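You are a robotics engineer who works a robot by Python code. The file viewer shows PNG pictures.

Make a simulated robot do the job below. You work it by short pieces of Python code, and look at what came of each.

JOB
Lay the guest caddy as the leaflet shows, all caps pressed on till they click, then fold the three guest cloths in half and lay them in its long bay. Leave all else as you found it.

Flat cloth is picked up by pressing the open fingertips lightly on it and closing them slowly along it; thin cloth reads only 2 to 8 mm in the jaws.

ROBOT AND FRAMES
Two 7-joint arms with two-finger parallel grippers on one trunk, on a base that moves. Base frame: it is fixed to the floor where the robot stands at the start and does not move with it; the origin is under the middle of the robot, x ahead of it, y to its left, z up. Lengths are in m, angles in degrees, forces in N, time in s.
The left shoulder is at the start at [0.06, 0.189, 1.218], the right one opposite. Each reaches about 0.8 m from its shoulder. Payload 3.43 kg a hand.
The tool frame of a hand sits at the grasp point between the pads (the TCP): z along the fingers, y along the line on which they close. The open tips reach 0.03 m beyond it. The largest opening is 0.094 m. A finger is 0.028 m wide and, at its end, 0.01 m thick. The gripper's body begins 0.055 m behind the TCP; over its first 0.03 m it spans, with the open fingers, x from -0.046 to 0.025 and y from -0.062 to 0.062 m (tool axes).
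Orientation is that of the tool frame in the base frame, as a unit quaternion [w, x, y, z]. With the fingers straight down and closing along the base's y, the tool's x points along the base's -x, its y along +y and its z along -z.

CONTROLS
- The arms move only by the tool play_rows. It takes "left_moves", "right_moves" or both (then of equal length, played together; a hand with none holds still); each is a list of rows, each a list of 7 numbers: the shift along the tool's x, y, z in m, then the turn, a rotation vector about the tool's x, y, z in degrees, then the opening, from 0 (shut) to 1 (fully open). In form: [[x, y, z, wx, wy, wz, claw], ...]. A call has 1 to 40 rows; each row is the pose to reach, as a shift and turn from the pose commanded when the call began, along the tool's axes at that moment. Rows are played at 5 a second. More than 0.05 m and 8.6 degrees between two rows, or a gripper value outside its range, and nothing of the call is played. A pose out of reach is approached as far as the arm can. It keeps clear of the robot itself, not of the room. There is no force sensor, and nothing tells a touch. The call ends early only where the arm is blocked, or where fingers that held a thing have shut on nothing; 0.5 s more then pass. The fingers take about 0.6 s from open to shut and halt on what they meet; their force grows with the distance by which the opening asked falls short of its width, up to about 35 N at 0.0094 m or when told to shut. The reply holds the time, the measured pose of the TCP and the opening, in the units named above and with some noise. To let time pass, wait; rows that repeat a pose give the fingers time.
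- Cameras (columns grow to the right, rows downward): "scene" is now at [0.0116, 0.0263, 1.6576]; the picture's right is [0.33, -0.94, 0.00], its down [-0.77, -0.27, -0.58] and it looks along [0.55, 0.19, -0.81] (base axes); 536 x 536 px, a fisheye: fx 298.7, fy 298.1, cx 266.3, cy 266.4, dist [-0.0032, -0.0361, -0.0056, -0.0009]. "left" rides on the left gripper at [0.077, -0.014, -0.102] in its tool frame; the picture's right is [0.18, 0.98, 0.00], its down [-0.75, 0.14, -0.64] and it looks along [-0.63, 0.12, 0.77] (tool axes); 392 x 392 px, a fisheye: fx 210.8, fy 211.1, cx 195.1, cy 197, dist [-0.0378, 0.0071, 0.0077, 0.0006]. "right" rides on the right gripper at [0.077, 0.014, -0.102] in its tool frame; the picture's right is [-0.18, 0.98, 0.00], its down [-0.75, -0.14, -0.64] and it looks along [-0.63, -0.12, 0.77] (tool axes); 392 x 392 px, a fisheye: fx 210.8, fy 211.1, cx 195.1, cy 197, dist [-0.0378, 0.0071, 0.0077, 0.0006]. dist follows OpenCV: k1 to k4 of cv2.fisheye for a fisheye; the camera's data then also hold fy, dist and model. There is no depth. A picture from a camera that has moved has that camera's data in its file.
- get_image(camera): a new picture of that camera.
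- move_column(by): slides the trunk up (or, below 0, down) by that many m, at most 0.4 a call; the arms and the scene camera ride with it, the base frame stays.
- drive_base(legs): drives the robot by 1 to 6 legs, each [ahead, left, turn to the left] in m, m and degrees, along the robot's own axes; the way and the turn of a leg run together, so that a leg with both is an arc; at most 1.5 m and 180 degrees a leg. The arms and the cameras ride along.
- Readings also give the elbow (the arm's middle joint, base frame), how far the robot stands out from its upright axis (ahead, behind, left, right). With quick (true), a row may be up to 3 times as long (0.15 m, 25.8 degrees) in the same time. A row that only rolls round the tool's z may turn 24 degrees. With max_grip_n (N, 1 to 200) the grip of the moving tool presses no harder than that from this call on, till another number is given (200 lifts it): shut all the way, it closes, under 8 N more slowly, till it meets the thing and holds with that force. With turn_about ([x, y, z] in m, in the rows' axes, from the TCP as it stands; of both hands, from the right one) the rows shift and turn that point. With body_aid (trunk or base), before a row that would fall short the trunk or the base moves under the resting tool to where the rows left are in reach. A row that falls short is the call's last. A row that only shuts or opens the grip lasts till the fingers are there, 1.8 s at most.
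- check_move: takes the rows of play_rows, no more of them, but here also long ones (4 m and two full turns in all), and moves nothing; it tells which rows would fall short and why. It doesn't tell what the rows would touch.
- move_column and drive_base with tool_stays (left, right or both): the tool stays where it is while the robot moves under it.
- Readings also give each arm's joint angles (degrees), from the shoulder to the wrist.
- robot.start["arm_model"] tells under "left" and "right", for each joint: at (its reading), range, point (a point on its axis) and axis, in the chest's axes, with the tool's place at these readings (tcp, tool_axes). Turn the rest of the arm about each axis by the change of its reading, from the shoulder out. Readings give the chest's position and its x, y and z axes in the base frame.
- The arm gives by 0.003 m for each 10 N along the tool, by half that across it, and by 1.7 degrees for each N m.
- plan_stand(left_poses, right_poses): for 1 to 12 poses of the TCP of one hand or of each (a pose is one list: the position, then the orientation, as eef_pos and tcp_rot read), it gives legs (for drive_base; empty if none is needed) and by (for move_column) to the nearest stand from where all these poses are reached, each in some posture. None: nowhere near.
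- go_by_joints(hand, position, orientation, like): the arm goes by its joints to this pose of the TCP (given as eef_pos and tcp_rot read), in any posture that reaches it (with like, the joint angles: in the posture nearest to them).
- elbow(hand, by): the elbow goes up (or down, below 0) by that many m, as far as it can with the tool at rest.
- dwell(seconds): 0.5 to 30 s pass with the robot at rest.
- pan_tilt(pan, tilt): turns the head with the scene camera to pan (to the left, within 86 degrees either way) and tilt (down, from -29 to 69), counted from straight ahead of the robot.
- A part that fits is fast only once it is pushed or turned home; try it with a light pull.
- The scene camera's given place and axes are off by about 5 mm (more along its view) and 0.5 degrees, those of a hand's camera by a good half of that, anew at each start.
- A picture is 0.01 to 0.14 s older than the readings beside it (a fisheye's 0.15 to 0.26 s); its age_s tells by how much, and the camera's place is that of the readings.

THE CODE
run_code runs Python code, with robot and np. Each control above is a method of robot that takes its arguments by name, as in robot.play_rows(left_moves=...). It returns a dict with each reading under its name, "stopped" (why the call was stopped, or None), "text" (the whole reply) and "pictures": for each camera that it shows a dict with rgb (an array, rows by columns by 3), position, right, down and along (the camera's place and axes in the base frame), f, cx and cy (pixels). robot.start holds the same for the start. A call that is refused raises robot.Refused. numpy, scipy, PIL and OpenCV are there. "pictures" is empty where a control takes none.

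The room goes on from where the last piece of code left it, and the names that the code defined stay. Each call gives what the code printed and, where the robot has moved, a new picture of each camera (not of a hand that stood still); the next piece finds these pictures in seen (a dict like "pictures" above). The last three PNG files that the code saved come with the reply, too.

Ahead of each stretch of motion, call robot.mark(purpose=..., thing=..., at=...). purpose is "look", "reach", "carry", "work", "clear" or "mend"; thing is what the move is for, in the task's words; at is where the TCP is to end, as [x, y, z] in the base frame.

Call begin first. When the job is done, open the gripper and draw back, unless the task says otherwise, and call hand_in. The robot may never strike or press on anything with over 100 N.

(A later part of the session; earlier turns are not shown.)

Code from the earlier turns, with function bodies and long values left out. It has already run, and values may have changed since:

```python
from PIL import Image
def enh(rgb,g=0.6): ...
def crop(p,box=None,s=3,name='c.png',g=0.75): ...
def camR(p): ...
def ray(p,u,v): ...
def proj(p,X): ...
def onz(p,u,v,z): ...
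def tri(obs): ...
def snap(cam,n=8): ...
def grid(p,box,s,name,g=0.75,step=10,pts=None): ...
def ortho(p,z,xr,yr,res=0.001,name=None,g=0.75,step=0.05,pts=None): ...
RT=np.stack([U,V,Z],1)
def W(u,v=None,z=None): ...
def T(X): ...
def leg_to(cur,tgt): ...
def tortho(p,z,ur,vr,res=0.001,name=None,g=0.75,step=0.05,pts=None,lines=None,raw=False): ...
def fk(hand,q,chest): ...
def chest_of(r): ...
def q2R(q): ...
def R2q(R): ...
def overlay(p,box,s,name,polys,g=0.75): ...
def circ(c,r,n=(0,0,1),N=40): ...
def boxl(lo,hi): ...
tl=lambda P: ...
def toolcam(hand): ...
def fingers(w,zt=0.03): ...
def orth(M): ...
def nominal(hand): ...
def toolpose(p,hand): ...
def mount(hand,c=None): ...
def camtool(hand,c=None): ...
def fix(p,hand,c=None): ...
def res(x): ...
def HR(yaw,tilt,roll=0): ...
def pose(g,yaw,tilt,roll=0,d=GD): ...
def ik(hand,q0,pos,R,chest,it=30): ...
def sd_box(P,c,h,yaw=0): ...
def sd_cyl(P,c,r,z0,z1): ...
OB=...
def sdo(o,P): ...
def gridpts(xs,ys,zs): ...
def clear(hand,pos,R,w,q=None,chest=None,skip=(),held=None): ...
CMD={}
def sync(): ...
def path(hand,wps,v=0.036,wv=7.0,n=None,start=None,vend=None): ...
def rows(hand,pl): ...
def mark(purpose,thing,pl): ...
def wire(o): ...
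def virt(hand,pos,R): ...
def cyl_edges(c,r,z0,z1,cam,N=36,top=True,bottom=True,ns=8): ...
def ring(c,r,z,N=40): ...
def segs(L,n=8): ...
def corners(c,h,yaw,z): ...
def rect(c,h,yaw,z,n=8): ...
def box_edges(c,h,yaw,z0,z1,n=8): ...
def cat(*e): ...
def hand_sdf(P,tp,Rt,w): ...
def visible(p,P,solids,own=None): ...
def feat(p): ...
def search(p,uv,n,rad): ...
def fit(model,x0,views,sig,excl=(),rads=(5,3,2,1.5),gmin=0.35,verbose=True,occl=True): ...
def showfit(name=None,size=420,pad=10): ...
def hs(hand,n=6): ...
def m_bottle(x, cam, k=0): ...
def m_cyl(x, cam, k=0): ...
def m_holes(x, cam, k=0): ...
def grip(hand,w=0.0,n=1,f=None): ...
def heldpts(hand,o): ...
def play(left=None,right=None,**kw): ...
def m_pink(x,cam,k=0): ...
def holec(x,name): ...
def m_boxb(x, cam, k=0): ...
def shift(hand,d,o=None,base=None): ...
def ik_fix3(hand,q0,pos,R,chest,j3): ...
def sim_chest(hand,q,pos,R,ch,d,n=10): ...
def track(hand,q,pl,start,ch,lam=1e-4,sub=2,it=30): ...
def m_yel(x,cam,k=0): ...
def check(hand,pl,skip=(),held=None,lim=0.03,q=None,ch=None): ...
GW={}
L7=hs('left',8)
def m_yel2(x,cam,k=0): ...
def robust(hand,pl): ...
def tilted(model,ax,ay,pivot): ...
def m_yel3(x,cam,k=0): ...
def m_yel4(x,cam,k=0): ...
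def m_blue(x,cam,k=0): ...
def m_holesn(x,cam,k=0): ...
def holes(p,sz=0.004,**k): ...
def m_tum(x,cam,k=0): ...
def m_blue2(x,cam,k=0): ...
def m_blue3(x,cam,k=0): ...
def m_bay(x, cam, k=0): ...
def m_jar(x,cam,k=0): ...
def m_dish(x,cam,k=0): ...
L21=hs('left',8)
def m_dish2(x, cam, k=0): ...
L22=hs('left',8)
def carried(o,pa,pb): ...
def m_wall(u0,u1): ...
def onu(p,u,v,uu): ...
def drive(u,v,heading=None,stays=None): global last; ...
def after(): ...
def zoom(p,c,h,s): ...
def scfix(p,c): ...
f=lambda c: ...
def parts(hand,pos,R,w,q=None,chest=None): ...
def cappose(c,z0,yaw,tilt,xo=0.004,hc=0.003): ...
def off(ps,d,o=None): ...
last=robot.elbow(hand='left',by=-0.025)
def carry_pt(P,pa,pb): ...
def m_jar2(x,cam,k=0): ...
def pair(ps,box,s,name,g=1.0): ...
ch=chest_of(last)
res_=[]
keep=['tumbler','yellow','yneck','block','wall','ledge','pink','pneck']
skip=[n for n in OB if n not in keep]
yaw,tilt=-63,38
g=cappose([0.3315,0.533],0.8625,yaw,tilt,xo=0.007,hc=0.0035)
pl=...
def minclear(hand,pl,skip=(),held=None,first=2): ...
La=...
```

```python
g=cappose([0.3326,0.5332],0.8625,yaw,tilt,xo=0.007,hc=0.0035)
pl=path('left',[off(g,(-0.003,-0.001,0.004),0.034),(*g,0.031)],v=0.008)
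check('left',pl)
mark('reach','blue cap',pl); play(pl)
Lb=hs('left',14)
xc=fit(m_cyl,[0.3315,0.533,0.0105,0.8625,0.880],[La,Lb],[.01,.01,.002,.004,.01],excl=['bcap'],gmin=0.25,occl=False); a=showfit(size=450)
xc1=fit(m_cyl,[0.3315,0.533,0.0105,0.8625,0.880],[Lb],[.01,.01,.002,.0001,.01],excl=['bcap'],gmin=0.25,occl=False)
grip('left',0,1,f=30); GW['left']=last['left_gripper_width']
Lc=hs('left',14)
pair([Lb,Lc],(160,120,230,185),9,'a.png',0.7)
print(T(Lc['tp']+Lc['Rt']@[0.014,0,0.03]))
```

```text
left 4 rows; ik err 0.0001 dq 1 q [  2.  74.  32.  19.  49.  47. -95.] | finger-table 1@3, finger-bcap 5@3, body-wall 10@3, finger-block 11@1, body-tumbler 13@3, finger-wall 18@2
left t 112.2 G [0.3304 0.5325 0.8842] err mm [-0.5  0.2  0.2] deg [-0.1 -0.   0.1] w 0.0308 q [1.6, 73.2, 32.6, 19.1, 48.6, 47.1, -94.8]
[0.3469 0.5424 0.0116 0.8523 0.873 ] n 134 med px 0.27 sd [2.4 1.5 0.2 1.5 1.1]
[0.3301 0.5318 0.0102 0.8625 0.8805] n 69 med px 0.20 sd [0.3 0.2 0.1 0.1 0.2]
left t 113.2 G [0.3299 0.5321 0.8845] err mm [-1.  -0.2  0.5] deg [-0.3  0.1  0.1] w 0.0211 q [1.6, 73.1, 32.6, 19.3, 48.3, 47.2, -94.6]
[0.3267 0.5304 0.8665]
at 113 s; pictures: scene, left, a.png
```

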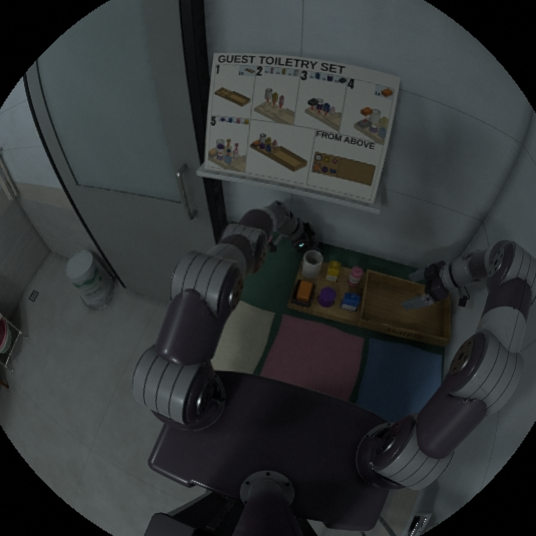

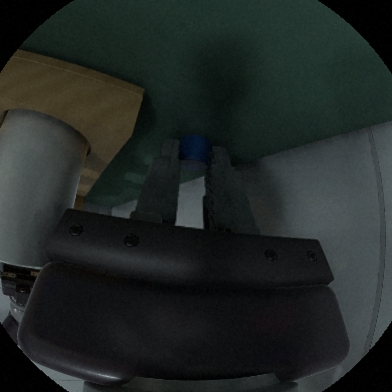

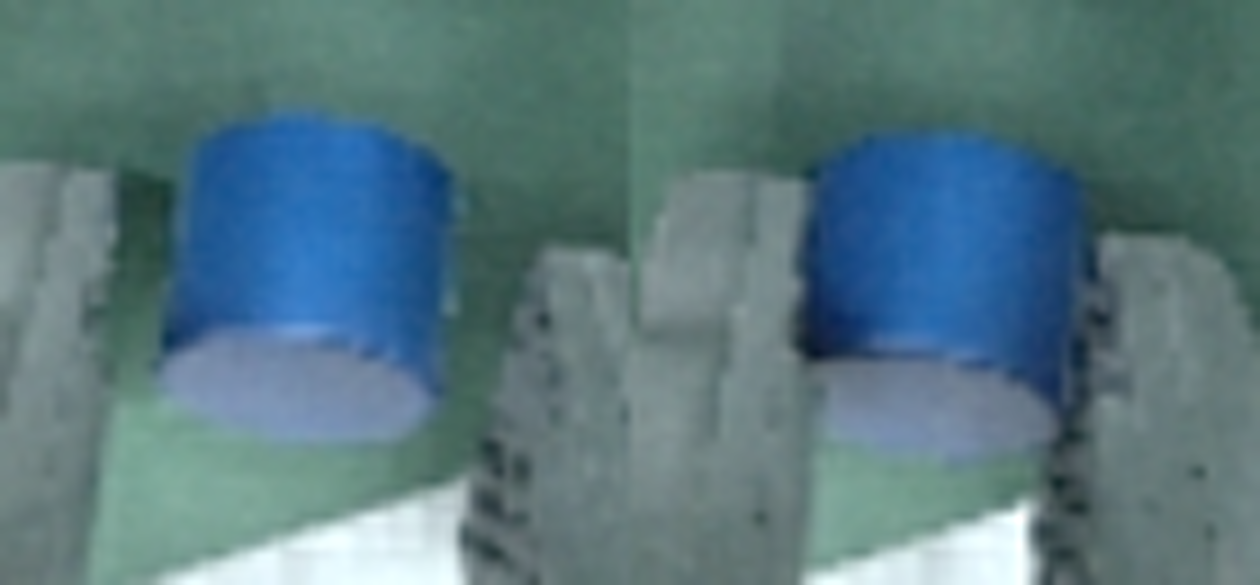

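```python
xc=fit(m_cyl,[0.3315,0.533,0.0106,0.8635,0.881],[Lc],[.004,.004,.0001,.002,.002],excl=['bcap'],gmin=0.25)
OB['bcap'].update(c=list(xc[:2]),r=0.0108,z=[xc[3],xc[3]+0.0178]); held=heldpts('left',OB['bcap'])
def place_pose(hand,P_now,P_goal,yaw,tilt):
    loc=(W(P_now)-CMD[hand][0])@CMD[hand][1]; R=HR(yaw,tilt); return W(P_goal)-R@loc,R
g0=(CMD['left'][0].copy(),CMD['left'][1].copy())
for y2 in(-55,-45,-35):
    g2=place_pose('left',[xc[0],xc[1],xc[3]],[0.4765,0.3445,0.957],y2,38)
    pl=path('left',[off(g0,(-0.012,-0.003,0.012),0),off(g0,(-0.045,-0.01,0.021),0),off(g0,(-0.095,-0.04,0.03),0),(*pose((0.225,0.39,0.955),-62,38),0),(*pose((0.33,0.33,0.985),-58,38),0),off(g2,(-0.03,-0.006,0.01),0),(*g2,0)],v=0.034)
    check('left',pl,skip=['bcap'],held=held); robust('left',pl)
```

```text
[0.3326 0.5333 0.0106 0.8624 0.8811] n 41 med px 0.15 sd [1.6 1.1 0.1 1.1 0.8]
left 16 rows; ik err 0.0000 dq 12 q [ -23.    4.   84.   54.   79.   18. -104.] | held-bneck 7@15, held-table 10@0, finger-bneck 11@15, body-wall 13@0, finger-table 13@0, finger-block 17@0, body-tumbler 19@0, held-blue 20@15, finger-blue 24@15, finger-wall 25@0
  robust [([83.0, 80.0, 18.0], np.float64(0.0003), 12), ([83.0, 81.0, 18.0], np.float64(0.0003), 12), ([83.0, 81.0, 18.0], np.float64(0.0003), 12)]
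left 16 rows; ik err 0.0000 dq 12 q [ -27.    1.   87.   55.   88.   10. -101.] | held-bneck 7@15, held-table 10@0, finger-bneck 11@15, body-wall 13@0, finger-table 13@0, finger-block 17@0, body-tumbler 19@0, held-blue 20@15, finger-blue 24@15, finger-wall 25@0
  robust [([86.0, 89.0, 10.0], np.float64(0.0003), 12), ([86.0, 89.0, 10.0], np.float64(0.0003), 12), ([86.0, 90.0, 10.0], np.float64(0.0003), 12)]
left 16 rows; ik err 0.0001 dq 12 q [-31.  -1.  90.  53.  97.   2. -99.] | held-bneck 7@15, held-table 10@0, finger-bneck 11@15, body-wall 13@0, finger-table 13@0, finger-block 17@0, body-tumbler 19@0, held-blue 20@15, finger-blue 24@15, finger-wall 25@0
  robust [([90.0, 98.0, 2.0], np.float64(0.0003), 12), ([90.0, 98.0, 2.0], np.float64(0.0001), 12), ([90.0, 98.0, 2.0], np.float64(0.0003), 12)]
at 113 s; pictures: none, as the robot has not moved
```

```python
Rpre=hs('right',16)
y2=-48
g2=place_pose('left',[xc[0],xc[1],xc[3]],[0.4765,0.3448,0.957],y2,38)
pl=path('left',[off(g0,(-0.012,-0.003,0.012),0),off(g0,(-0.045,-0.01,0.021),0),off(g0,(-0.095,-0.04,0.03),0),(*pose((0.225,0.39,0.955),-62,38),0),(*pose((0.33,0.33,0.985),-56,38),0),off(g2,(-0.03,-0.006,0.008),0),(*g2,0)],v=0.034)
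mark('carry','blue cap',pl); play(pl)
Ld=hs('left',14); Rd=hs('right',20); Rd['hands'].append(Ld['hands'][0])
cl=carry_pt([xc[0],xc[1],xc[3]],Lc,Ld); print('cap by kinematics',cl)
OB['bcap'].update(c=list(cl[:2]),z=[cl[2],cl[2]+0.0178])
xh=holes(Ld); print(holec(xh,'blue'))
def m_blue4(x,cam,k=0): return m_boxb(np.array([x[0],x[1],x[2],0.012,0.0225,x[3],x[3]+0.0632,0.0083,x[3]+0.0762]),cam)
xb=fit(m_blue4,[*holec(xh,'blue'),0.9,xh[3]-0.018],[Ld],[.003,.003,.02,.001],excl=['blue','bneck'],rads=(3,2,1.5),gmin=0.25); showfit('a.png',600)
pair([Rpre,Rd],(225,150,285,215),11,'b.png',0.6)
crop(Ld,(155,95,235,175),10,'c.png',0.7)
```

```text
left t 117.3 G [0.4747 0.3435 0.9787] err mm [-0.4  0.  -0. ] deg [ 0.1 -0.   0.1] w 0.0211 q [-25.6, 4.2, 80.3, 60.2, 95.2, 12.8, -112.2]
cap by kinematics [0.477  0.3455 0.9566]
[0.4055 0.3905 0.0052 0.8915] n 73 med px 0.16 sd [0.1 0.2 0.9 0.2]
[0.4759 0.3459]
[0.4758 0.3483 0.9245 0.8736] n 51 med px 0.39 sd [0.5 0.6 5.3 0.5]
at 117 s; pictures: scene, left, a.png, b.png, c.png
```

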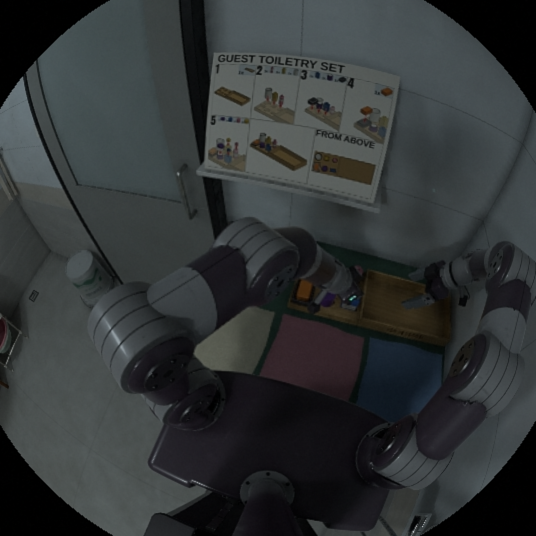

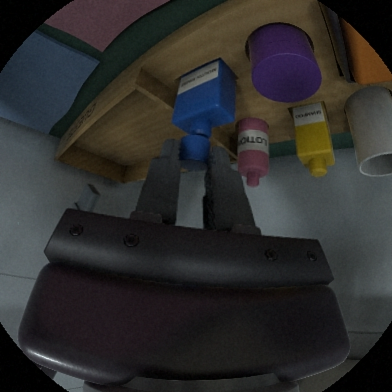

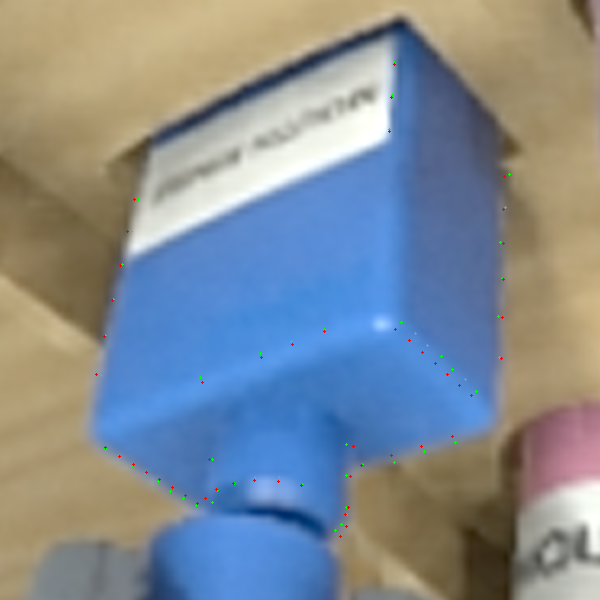

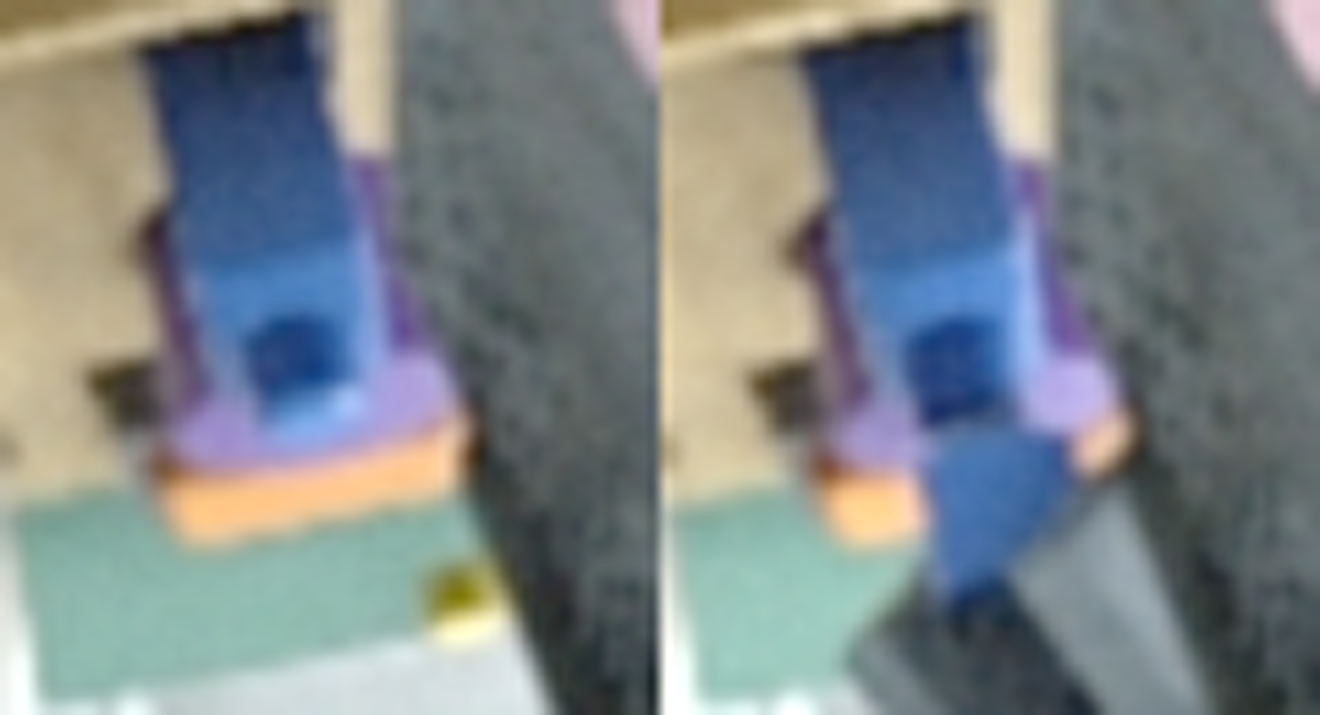

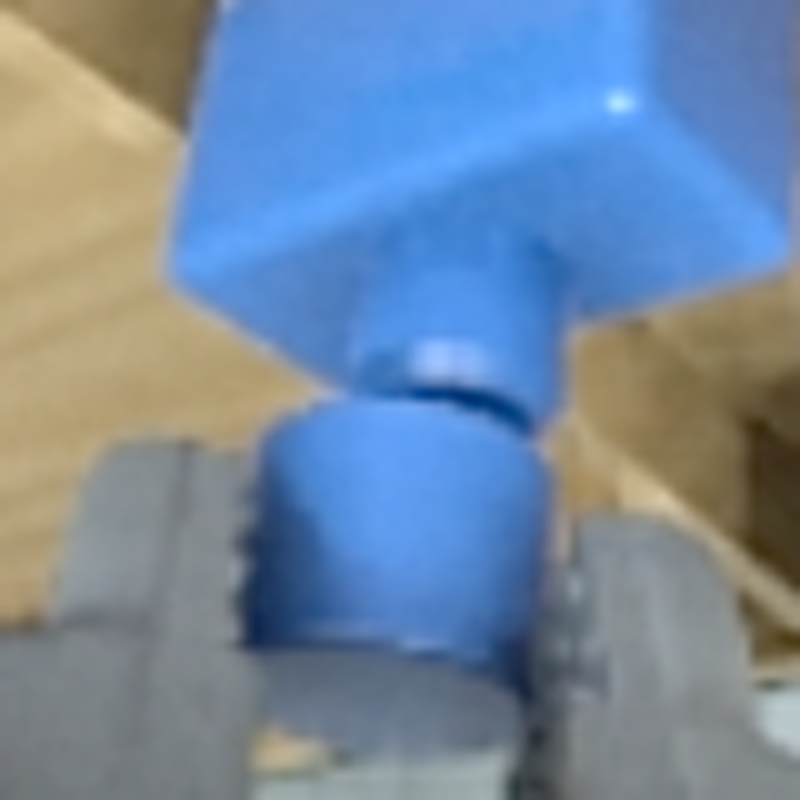

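```python
def cross2(obs):
    A=[];b=[]
    for p,uv in obs:
        d=RT.T@ray(p,*uv); n=np.array([-d[1],d[0]]); n/=np.linalg.norm(n); A.append(n); b.append(n@T(p['position'])[:2])
    return np.linalg.solve(A,b)
nk=cross2([(Ld,(200.5,130.5)),(Rd,(252.95,186.8))]); cp=cross2([(Ld,(195.5,141)),(Rd,(254.95,190.0))]); print(nk,cp,nk-cp)
d=0.6*(nk-cp)+0.4*(xb[:2]-cl[:2]); print(d)
base=(CMD['left'][0].copy(),CMD['left'][1].copy())
pl=path('left',[off(base,(*d,-0.003)),off(base,(*d,-0.0135))],v=0.005)
mark('carry','blue cap',pl); play(pl)
Le=hs('left',12); Re=hs('right',14); print(carry_pt([xc[0],xc[1],xc[3]],Lc,Le))
crop(Le,(155,95,235,175),8,'a.png',0.7); crop(Re,(225,150,285,215),10,'b.png',0.6)
```

```text
[0.4735 0.346 ] [0.4754 0.3441] [-0.0018  0.0019]
[-0.0016  0.0023]
left t 118.5 G [0.4728 0.346  0.9655] err mm [-0.8  0.2  0.2] deg [ 0.1 -0.   0.1] w 0.0211 q [-25.1, 6.2, 84.8, 54.0, 95.5, 13.1, -112.8]
[0.475  0.348  0.9433]
at 119 s; pictures: scene, left, a.png, b.png
```

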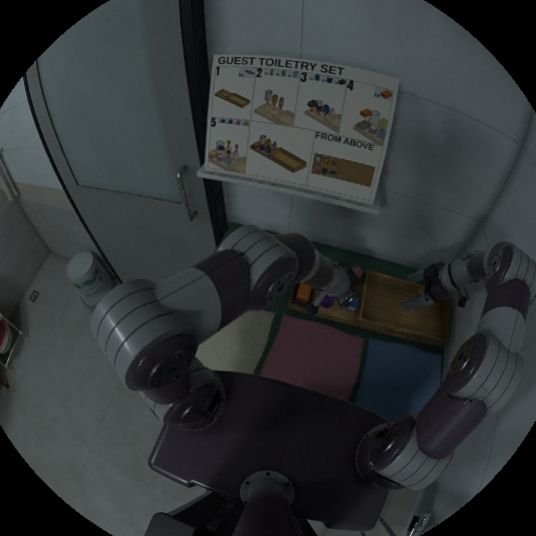

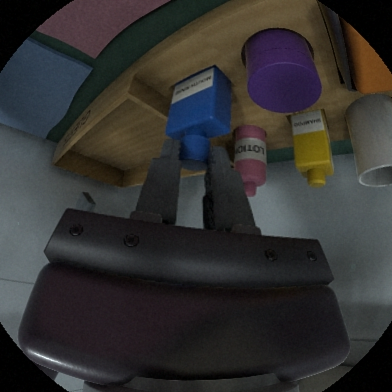

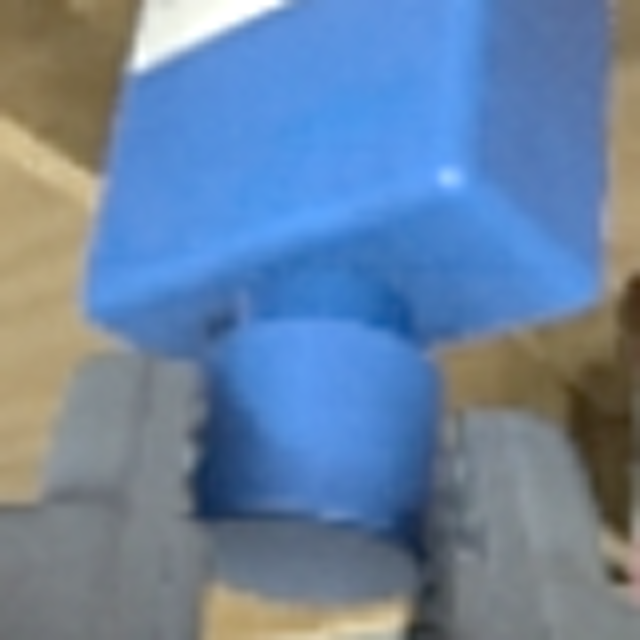

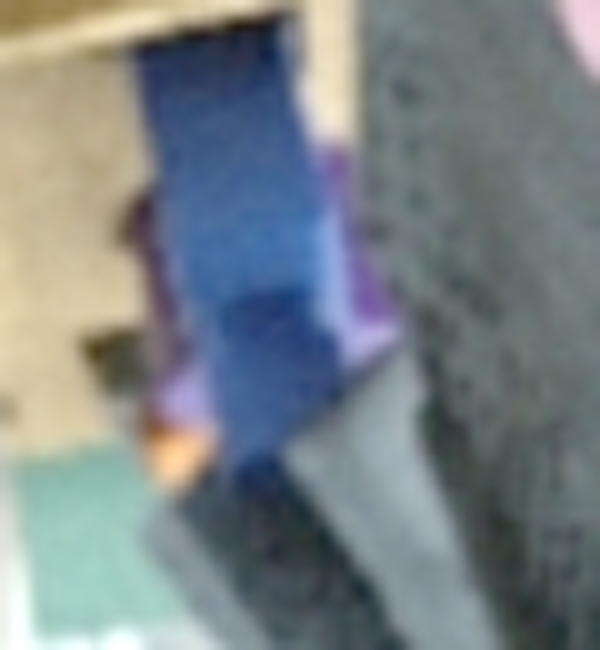

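```python
base=(CMD['left'][0].copy(),CMD['left'][1].copy()); f2=np.array([np.sin(np.radians(48)),np.cos(np.radians(48))])
pl=[off(base,(0,0,-0.003),0),off(base,(0,0,-0.0065),0),off(base,(*(f2*0.0003),-0.010),0),off(base,(*(f2*0.0006),-0.0128),0)]
mark('work','blue cap',pl); play(pl)
Lf=hs('left',10); zf=carry_pt([xc[0],xc[1],xc[3]],Lc,Lf); print(zf)
dz=zf[2]-carry_pt([xc[0],xc[1],xc[3]],Lc,Le)[2]
home=off(base,(0,0,dz),0)
pair([Le,Lf],(155,85,235,175),8,'a.png',0.7)
```

```text
left t 119.5 G [0.4732 0.346  0.9606] err mm [-0.9 -0.2  8. ] deg [ 0.5 -0.6 -0. ] w 0.0211 q [-24.9, 7.0, 86.9, 50.9, 96.5, 13.5, -113.9]
[0.4757 0.3481 0.9385]
at 120 s; pictures: scene, left, a.png
```

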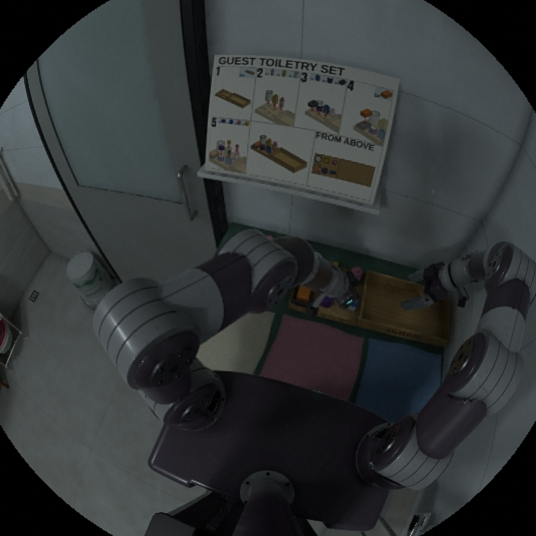

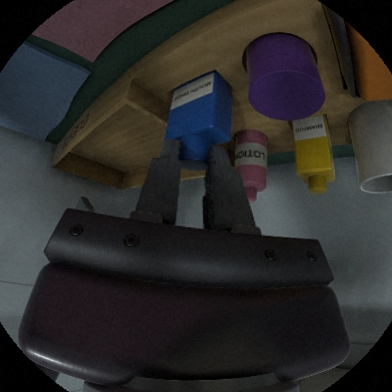

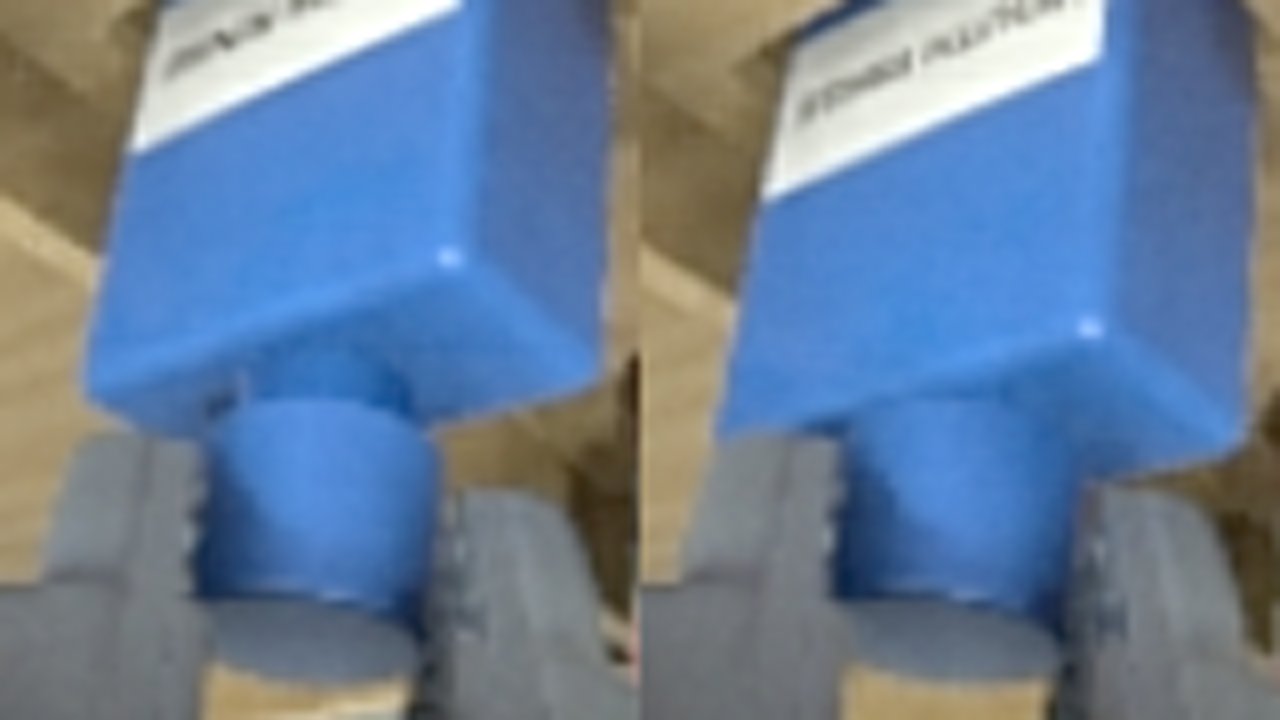

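```python
pl=[off(home,(0,0,-0.001),0),off(home,(0,0,0.005),0)]
mark('work','blue cap',pl); play(pl)
Lg=hs('left',12); print(carry_pt([xc[0],xc[1],xc[3]],Lc,Lg))
pair([Le,Lf,Lg],(160,60,240,175),5.5,'a.png',0.7)
```

```text
left t 120.4 G [0.4729 0.3453 0.9649] err mm [-0.7 -0.4 -0.6] deg [ 0.1 -0.2  0. ] w 0.0211 q [-25.1, 5.8, 85.7, 53.4, 95.3, 13.2, -112.6]
[0.4752 0.3473 0.9427]
at 120 s; pictures: scene, left, a.png
```

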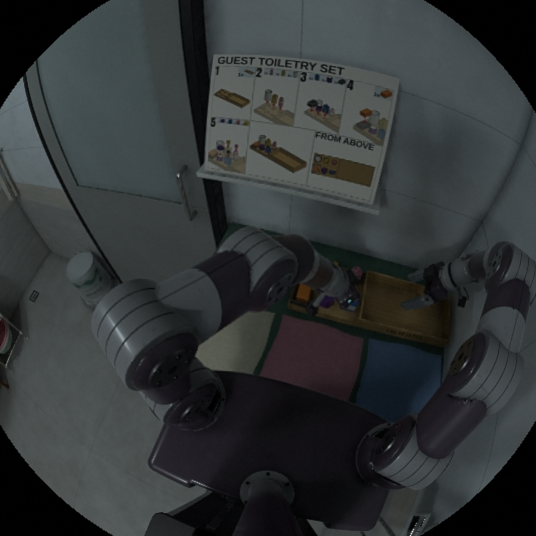

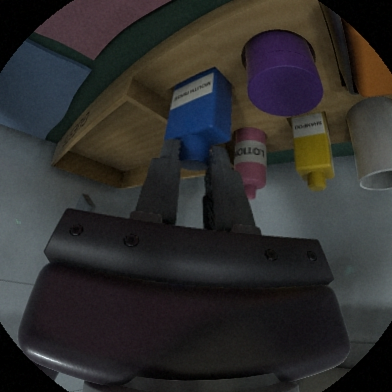

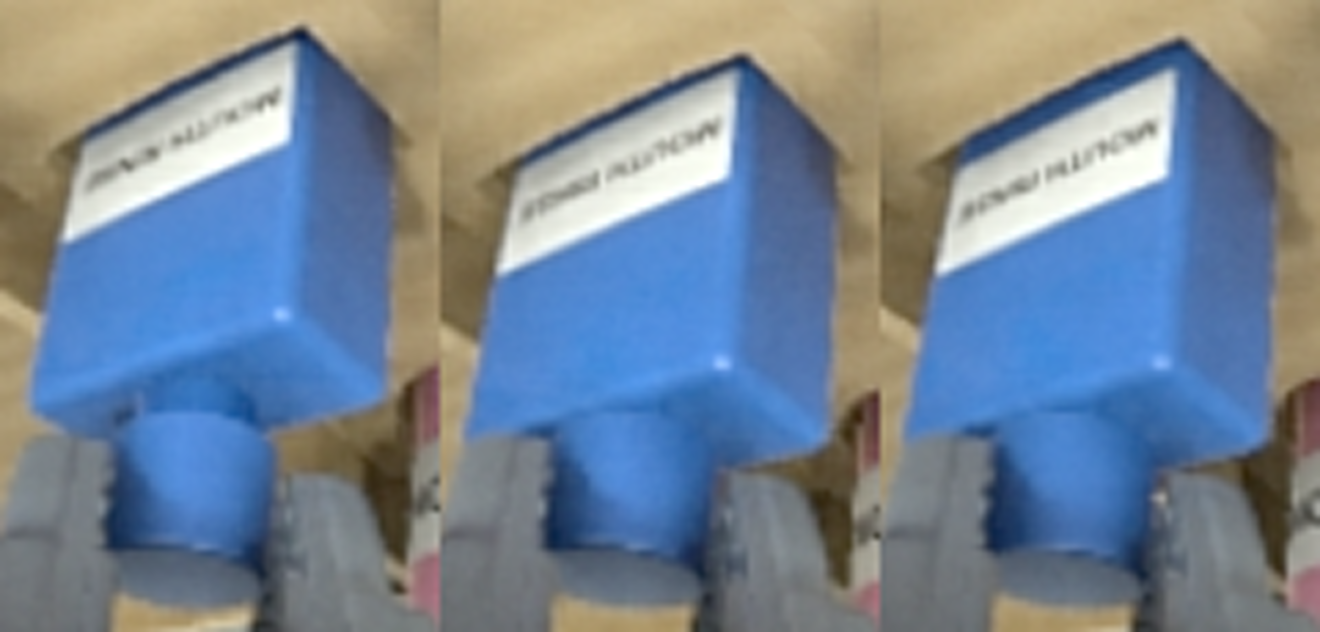

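```python
pl=[off(home,(0,0,0.002),0),off(home,(0,0,0.0003),0),off(home,(0,0,0.0003),0.034)]
mark('clear','blue cap',pl); play(pl); GW['left']=0
del OB['bcap']; OB['bneck'].update(r=0.011,z=[0.937,0.956],c=[0.476,0.346])
yaw,tilt=-15,30
g=cappose([0.168,0.537],0.8625,yaw,tilt,xo=0.006,hc=0.0035); f2=np.array([-np.sin(np.radians(yaw)),np.cos(np.radians(yaw))])
pl=path('left',[shift('left',(-0.02,-0.018,0.022),0.034),(*pose((0.33,0.33,0.985),-36,35),0.034),(*pose((0.18,0.39,0.94),-19,31),0.034),off(g,(*(-f2*0.07),0.014),0.034),off(g,(*(-f2*0.014),0.006),0.034)],v=0.036)
check('left',pl); robust('left',pl)
if minclear('left',pl,skip=['table','pcap'])>0.010:
    mark('reach','pink cap',pl); play(pl)
    La=hs('left',12)
    xc=fit(m_cyl,[0.168,0.537,0.0097,0.8625,0.880],[La,L21,L22],[.01,.01,.002,.004,.01],excl=['pcap'],gmin=0.25,occl=False); showfit('a.png',400)
    xc1=fit(m_cyl,[0.168,0.537,0.0097,0.8625,0.880],[La],[.01,.01,.002,.0001,.01],excl=['pcap'],gmin=0.25)
```

```text
left t 121.2 G [0.4724 0.3457 0.9607] err mm [-1.2  0.  -0. ] deg [-0.  -0.1  0. ] w 0.034 q [-25.0, 6.6, 85.9, 52.6, 95.3, 13.2, -112.7]
left 15 rows; ik err 0.0002 dq 15 q [ 10.  62.  22.  60.  56.  14. -76.] | finger-table 7@14, finger-pcap 9@14, finger-bneck 13@0, finger-blue 21@0
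  robust [([22.0, 56.0, 14.0], np.float64(0.0001), 14), ([22.0, 56.0, 14.0], np.float64(0.0003), 14), ([23.0, 56.0, 14.0], np.float64(0.001), 14)]
left t 124.9 G [0.1629 0.5234 0.8893] err mm [-1.2  0.7 -0.1] deg [0.1 0.2 0.1] w 0.034 q [10.2, 58.9, 28.4, 55.4, 52.1, 14.6, -72.1]
[0.1691 0.5413 0.0103 0.8601 0.8777] n 181 med px 0.20 sd [0.2 0.5 0.1 0.4 0.3]
[0.1684 0.5373 0.0101 0.8625 0.8798] n 69 med px 0.19 sd [0.1 0.3 0.1 0.1 0.2]
at 125 s; pictures: scene, left, a.png
```

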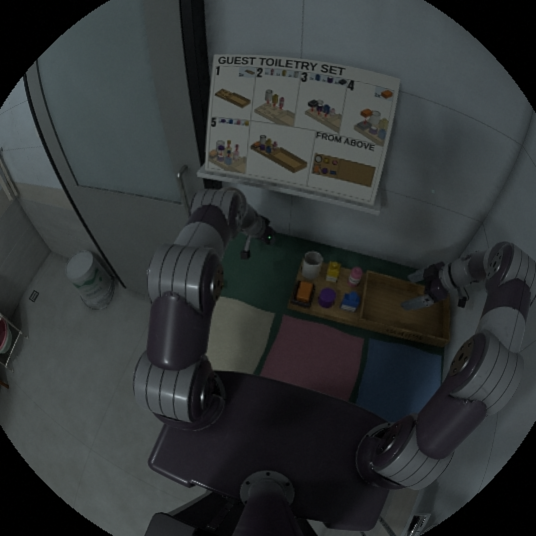

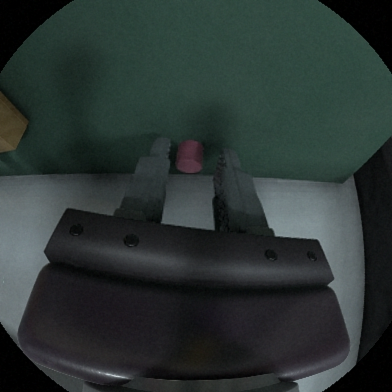

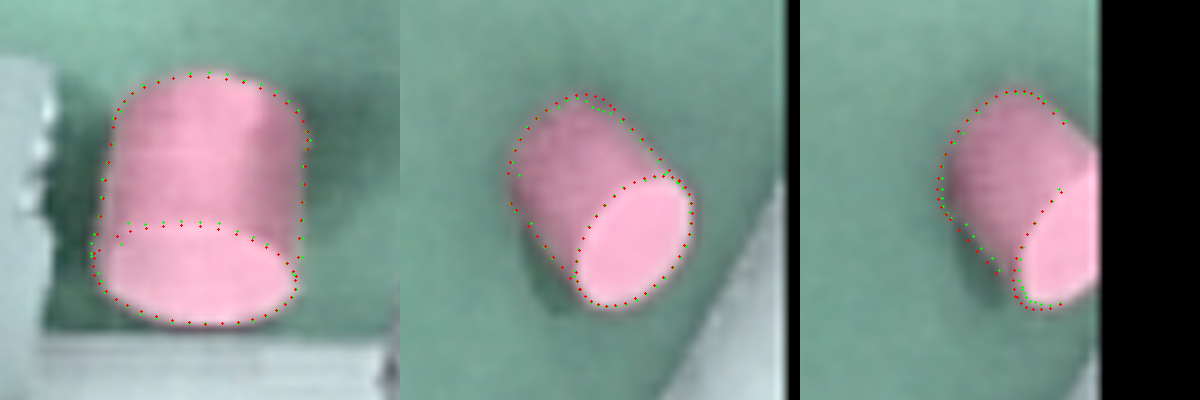

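```python
g=cappose([0.1693,0.5373],0.8625,yaw,tilt,xo=0.006,hc=0.0035)
pl=path('left',[(*g,0.029)],v=0.008)
mark('reach','pink cap',pl); play(pl+[(*g,0.0)],max_grip_n=30); GW['left']=last['left_gripper_width']
Lc=hs('left',14)
xc=fit(m_cyl,[0.1684,0.5375,0.0099,0.8628,0.8803],[Lc],[.003,.003,.0001,.001,.001],excl=['pcap'],gmin=0.25); showfit('a.png',400)
OB['pcap'].update(c=list(xc[:2]),r=0.01,z=[xc[3],xc[3]+0.0175]); held=heldpts('left',OB['pcap'])
g0=(CMD['left'][0].copy(),CMD['left'][1].copy()); cands={}
for y2 in(-42,-35,-15,-5):
    g2=place_pose('left',[xc[0],xc[1],xc[3]],[0.4755,0.4365,0.971],y2,30)
    pl=path('left',[off(g0,(-0.002,-0.015,0.008),0),off(g0,(0.005,-0.09,0.035),0),(*pose((0.24,0.385,0.975),-15+(y2+15)*0.4,30),0),(*pose((0.38,0.39,1.002),-15+(y2+15)*0.85,30),0),off(g2,(-0.02,-0.012,0.005),0),(*g2,0)],v=0.034)
    print(y2); check('left',pl,skip=['pcap'],held=held); robust('left',pl); cands[y2]=pl
```

```text
left t 127.8 G [0.1681 0.537  0.8836] err mm [-0.9  0.6  0.2] deg [-0.2  0.2  0.1] w 0.0189 q [9.4, 64.5, 21.6, 54.9, 45.9, 15.5, -65.0]
[0.1681 0.536  0.0098 0.862  0.8803] n 37 med px 0.17 sd [0.2 0.9 0.1 0.7 0.5]
-42
left 15 rows; ik err 0.0001 dq 14 q [-23.  45.  18.  79.  44.  12. -59.] | held-table 5@0, held-pneck 7@14, finger-table 9@0, finger-pneck 11@14, wrist-ledge 16@14, held-pink 23@14, fore-ledge 25@14, finger-yneck 25@12, held-tumbler 26@8, finger-pink 27@14, held-yneck 28@12
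  robust [([21.0, 43.0, 13.0], np.float64(0.0003), 14), ([22.0, 43.0, 13.0], np.float64(0.0003), 15), ([22.0, 43.0, 13.0], np.float64(0.0008), 15)]
-35
left 15 rows; ik err 0.0001 dq 20 q [-25.  55.  -3.  93.  40.   7. -47.] | held-table 5@0, held-pneck 7@14, finger-table 9@0, finger-pneck 11@14, held-pink 23@14, wrist-ledge 24@14, finger-yneck 26@12, held-tumbler 26@8, finger-pink 27@14, held-yneck 28@12
  robust [([-1.0, 39.0, 7.0], np.float64(0.0003), 19), ([1.0, 39.0, 7.0], np.float64(0.0004), 18), ([4.0, 42.0, 7.0], np.float64(0.003), 15)]
-15
left 15 rows; ik err 0.0002 dq 21 q [ -30.   58.   -9.   96.  128.  -10. -114.] | held-table 5@0, held-pneck 7@14, finger-table 9@0, finger-pneck 11@14, held-pink 23@14, held-tumbler 26@8, finger-pink 27@14, held-yneck 28@12, finger-yneck 28@12
  robust [([-8.0, 128.0, -10.0], np.float64(0.0003), 21), ([-6.0, 128.0, -10.0], np.float64(0.0004), 20), ([-5.0, 126.0, -10.0], np.float64(0.0038), 17)]
-5
left 15 rows; ik err 0.0001 dq 14 q [ -32.   51.    8.   84.  127.  -17. -104.] | held-table 5@0, held-pneck 7@14, finger-table 9@0, finger-pneck 11@14, held-pink 23@14, held-tumbler 26@8, finger-pink 27@14, held-yneck 28@12, finger-yneck 29@12
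  robust [([8.0, 127.0, -17.0], np.float64(0.0002), 14), ([9.0, 128.0, -17.0], np.float64(0.0003), 15), ([10.0, 128.0, -17.0], np.float64(0.0011), 15)]
at 128 s; pictures: scene, left, a.png
```

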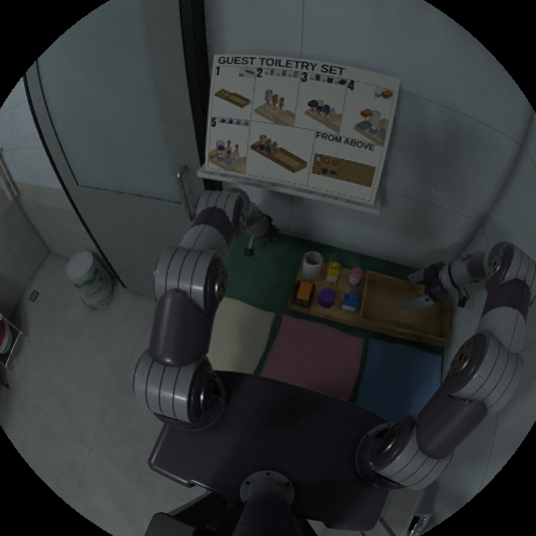

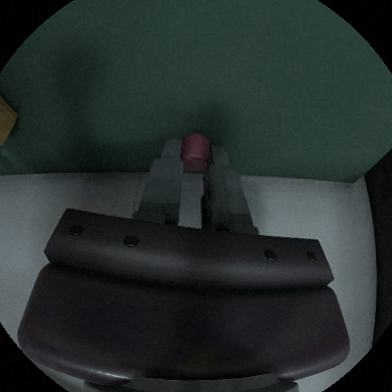

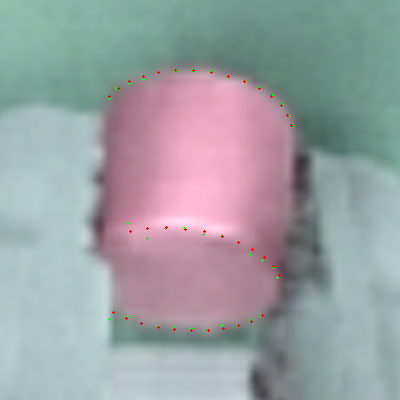

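```python
Rpre=hs('right',16)
pl=cands[-42]
mark('carry','pink cap',pl); play(pl)
Ld=hs('left',14); Rd=hs('right',20); Rd['hands'].append(Ld['hands'][0])
cl=carry_pt([xc[0],xc[1],xc[3]],Lc,Ld); print('cap by kinematics',cl)
OB['pcap'].update(c=list(cl[:2]),z=[cl[2],cl[2]+0.0178])
xh=holes(Ld); print(holec(xh,'pink'))
xb=fit(m_pink,[*holec(xh,'pink'),xh[3]-0.018],[Ld],[.003,.003,.001],excl=['pink','pneck'],rads=(3,2,1.5),gmin=0.25)
Image.fromarray(np.concatenate([zoom(Rpre,(194,208),20,16),zoom(Rd,(194,208),20,16)],1)).save('b.png')
Image.fromarray(zoom(Ld,(197,136),36,11)).save('a.png')
```

```text
left t 131.9 G [0.4753 0.4363 0.9923] err mm [-1.3 -0.3 -0.1] deg [-0.1  0.  -0. ] w 0.0189 q [-22.9, 41.8, 24.7, 74.8, 42.3, 13.1, -57.0]
cap by kinematics [0.4749 0.4353 0.9707]
[0.4054 0.3898 0.0047 0.8909] n 26 med px 0.06 sd [0.2 0.4 1.9 0.6]
[0.4751 0.4356]
[0.4737 0.4358 0.8727] n 52 med px 0.39 sd [0.4 0.5 0.5]
at 132 s; pictures: scene, left, b.png, a.png
```

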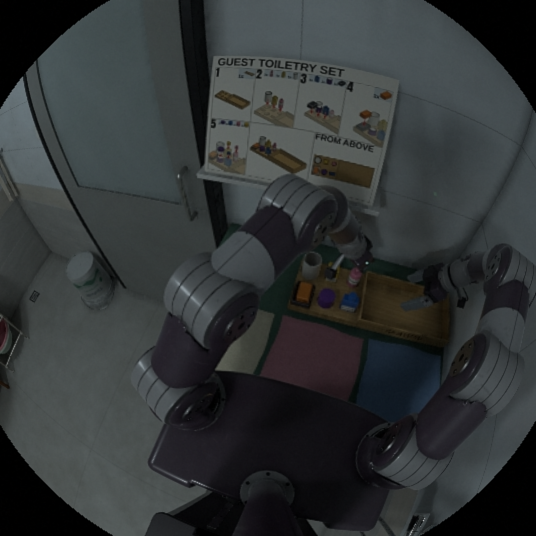

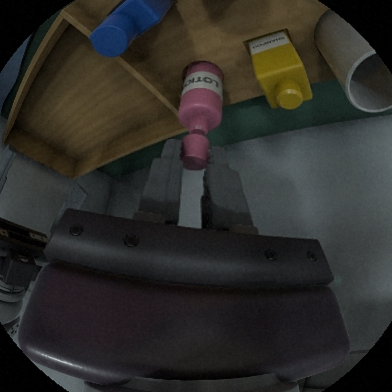

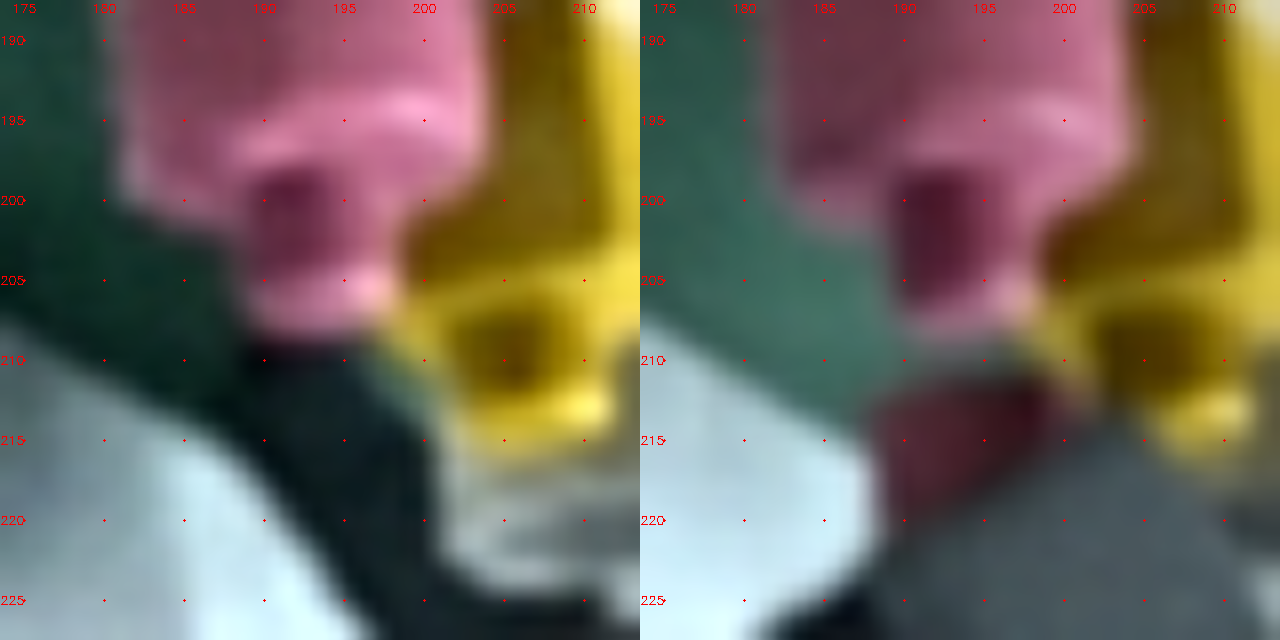

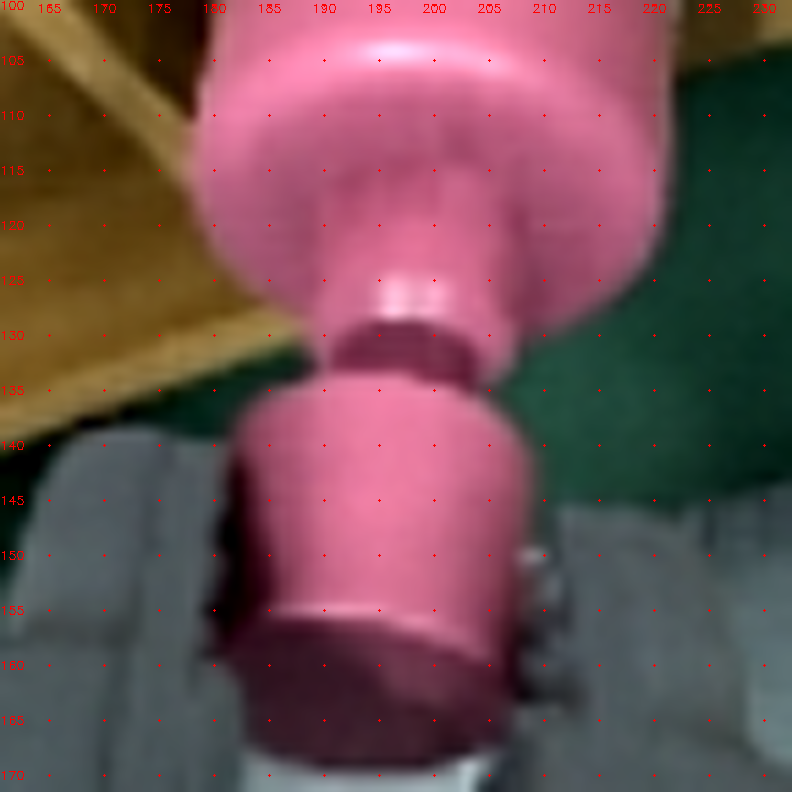

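```python
nk=cross2([(Ld,(197.6,132)),(Rd,(193.6,206))]); cp=cross2([(Ld,(195.3,141.5)),(Rd,(194.8,213))]); print(nk,cp,nk-cp)
d=0.6*(nk-cp)+0.4*(xb[:2]-cl[:2]); print(d)
base=(CMD['left'][0].copy(),CMD['left'][1].copy())
pl=path('left',[off(base,(*d,-0.003)),off(base,(*d,-0.014))],v=0.005)
mark('carry','pink cap',pl); play(pl)
Le=hs('left',12); print(carry_pt([xc[0],xc[1],xc[3]],Lc,Le))
Image.fromarray(zoom(Le,(197,136),36,10)).save('a.png')
```

```text
[0.4744 0.4368] [0.4748 0.4358] [-0.0004  0.001 ]
[-0.0007  0.0008]
left t 133.2 G [0.4745 0.4372 0.9785] err mm [-1.4 -0.1  0.1] deg [-0.1  0.1 -0.1] w 0.0189 q [-22.8, 42.7, 27.1, 72.4, 45.0, 12.5, -60.0]
[0.4741 0.4362 0.9569]
at 133 s; pictures: scene, left, a.png
```

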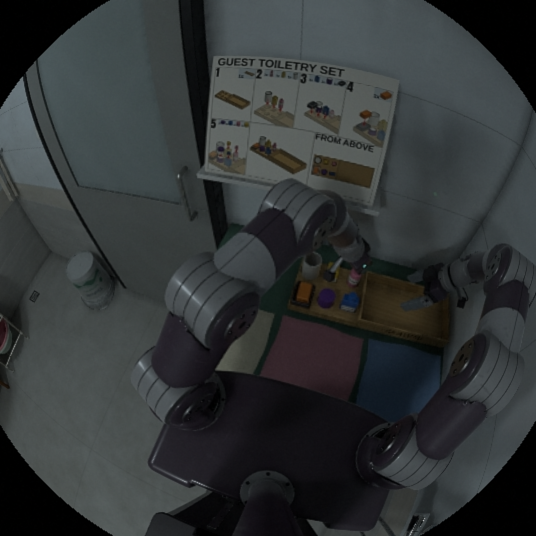

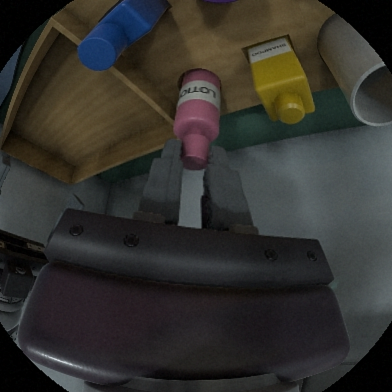

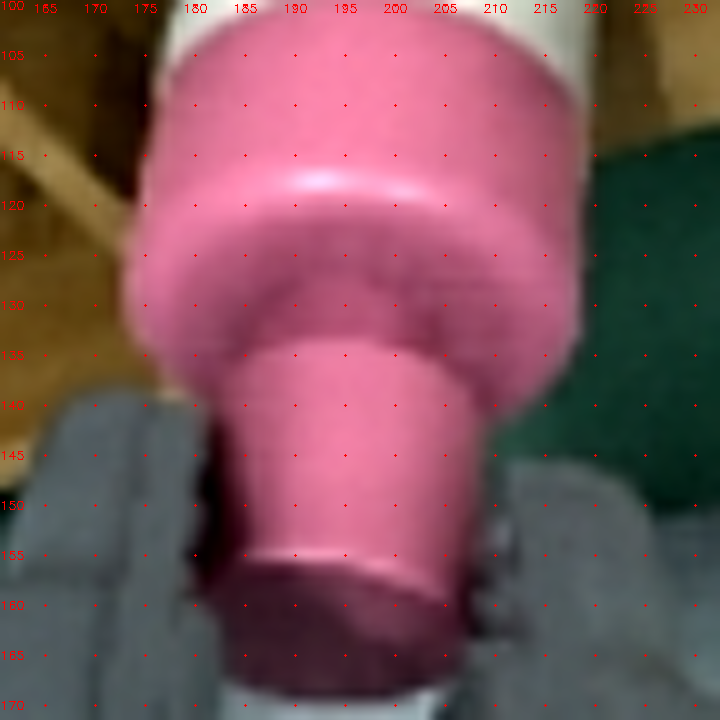

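```python
base=(CMD['left'][0].copy(),CMD['left'][1].copy())
pl=[off(base,(0,0,z),0) for z in(-0.004,-0.008,-0.012,-0.0145)]
mark('work','pink cap',pl); play(pl)
Lf=hs('left',10); zf=carry_pt([xc[0],xc[1],xc[3]],Lc,Lf); print(zf)
dz=zf[2]-carry_pt([xc[0],xc[1],xc[3]],Lc,Le)[2]
home=off(base,(0,0,dz),0)
if dz+0.0145>0.004 and dz<-0.006:
    pl=[off(home,(0,0,-0.001),0),off(home,(0,0,0.005),0)]
    play(pl)
Lg=hs('left',12); print(carry_pt([xc[0],xc[1],xc[3]],Lc,Lg))
pair([Le,Lf,Lg],(160,60,240,175),5.5,'a.png',0.7)
```

```text
left t 134.5 G [0.4753 0.4374 0.9717] err mm [-0.7 -0.   7.7] deg [ 0.2 -0.4 -0. ] w 0.0189 q [-22.6, 43.2, 29.3, 69.8, 47.6, 12.4, -62.5]
[0.4751 0.4365 0.9501]
left t 135.3 G [0.4749 0.4372 0.977 ] err mm [-1.  -0.1  0.4] deg [-0.2 -0.1 -0.1] w 0.0189 q [-22.7, 42.8, 27.5, 71.8, 45.3, 12.7, -60.2]
[0.4746 0.4361 0.9554]
at 135 s; pictures: scene, a.png
```

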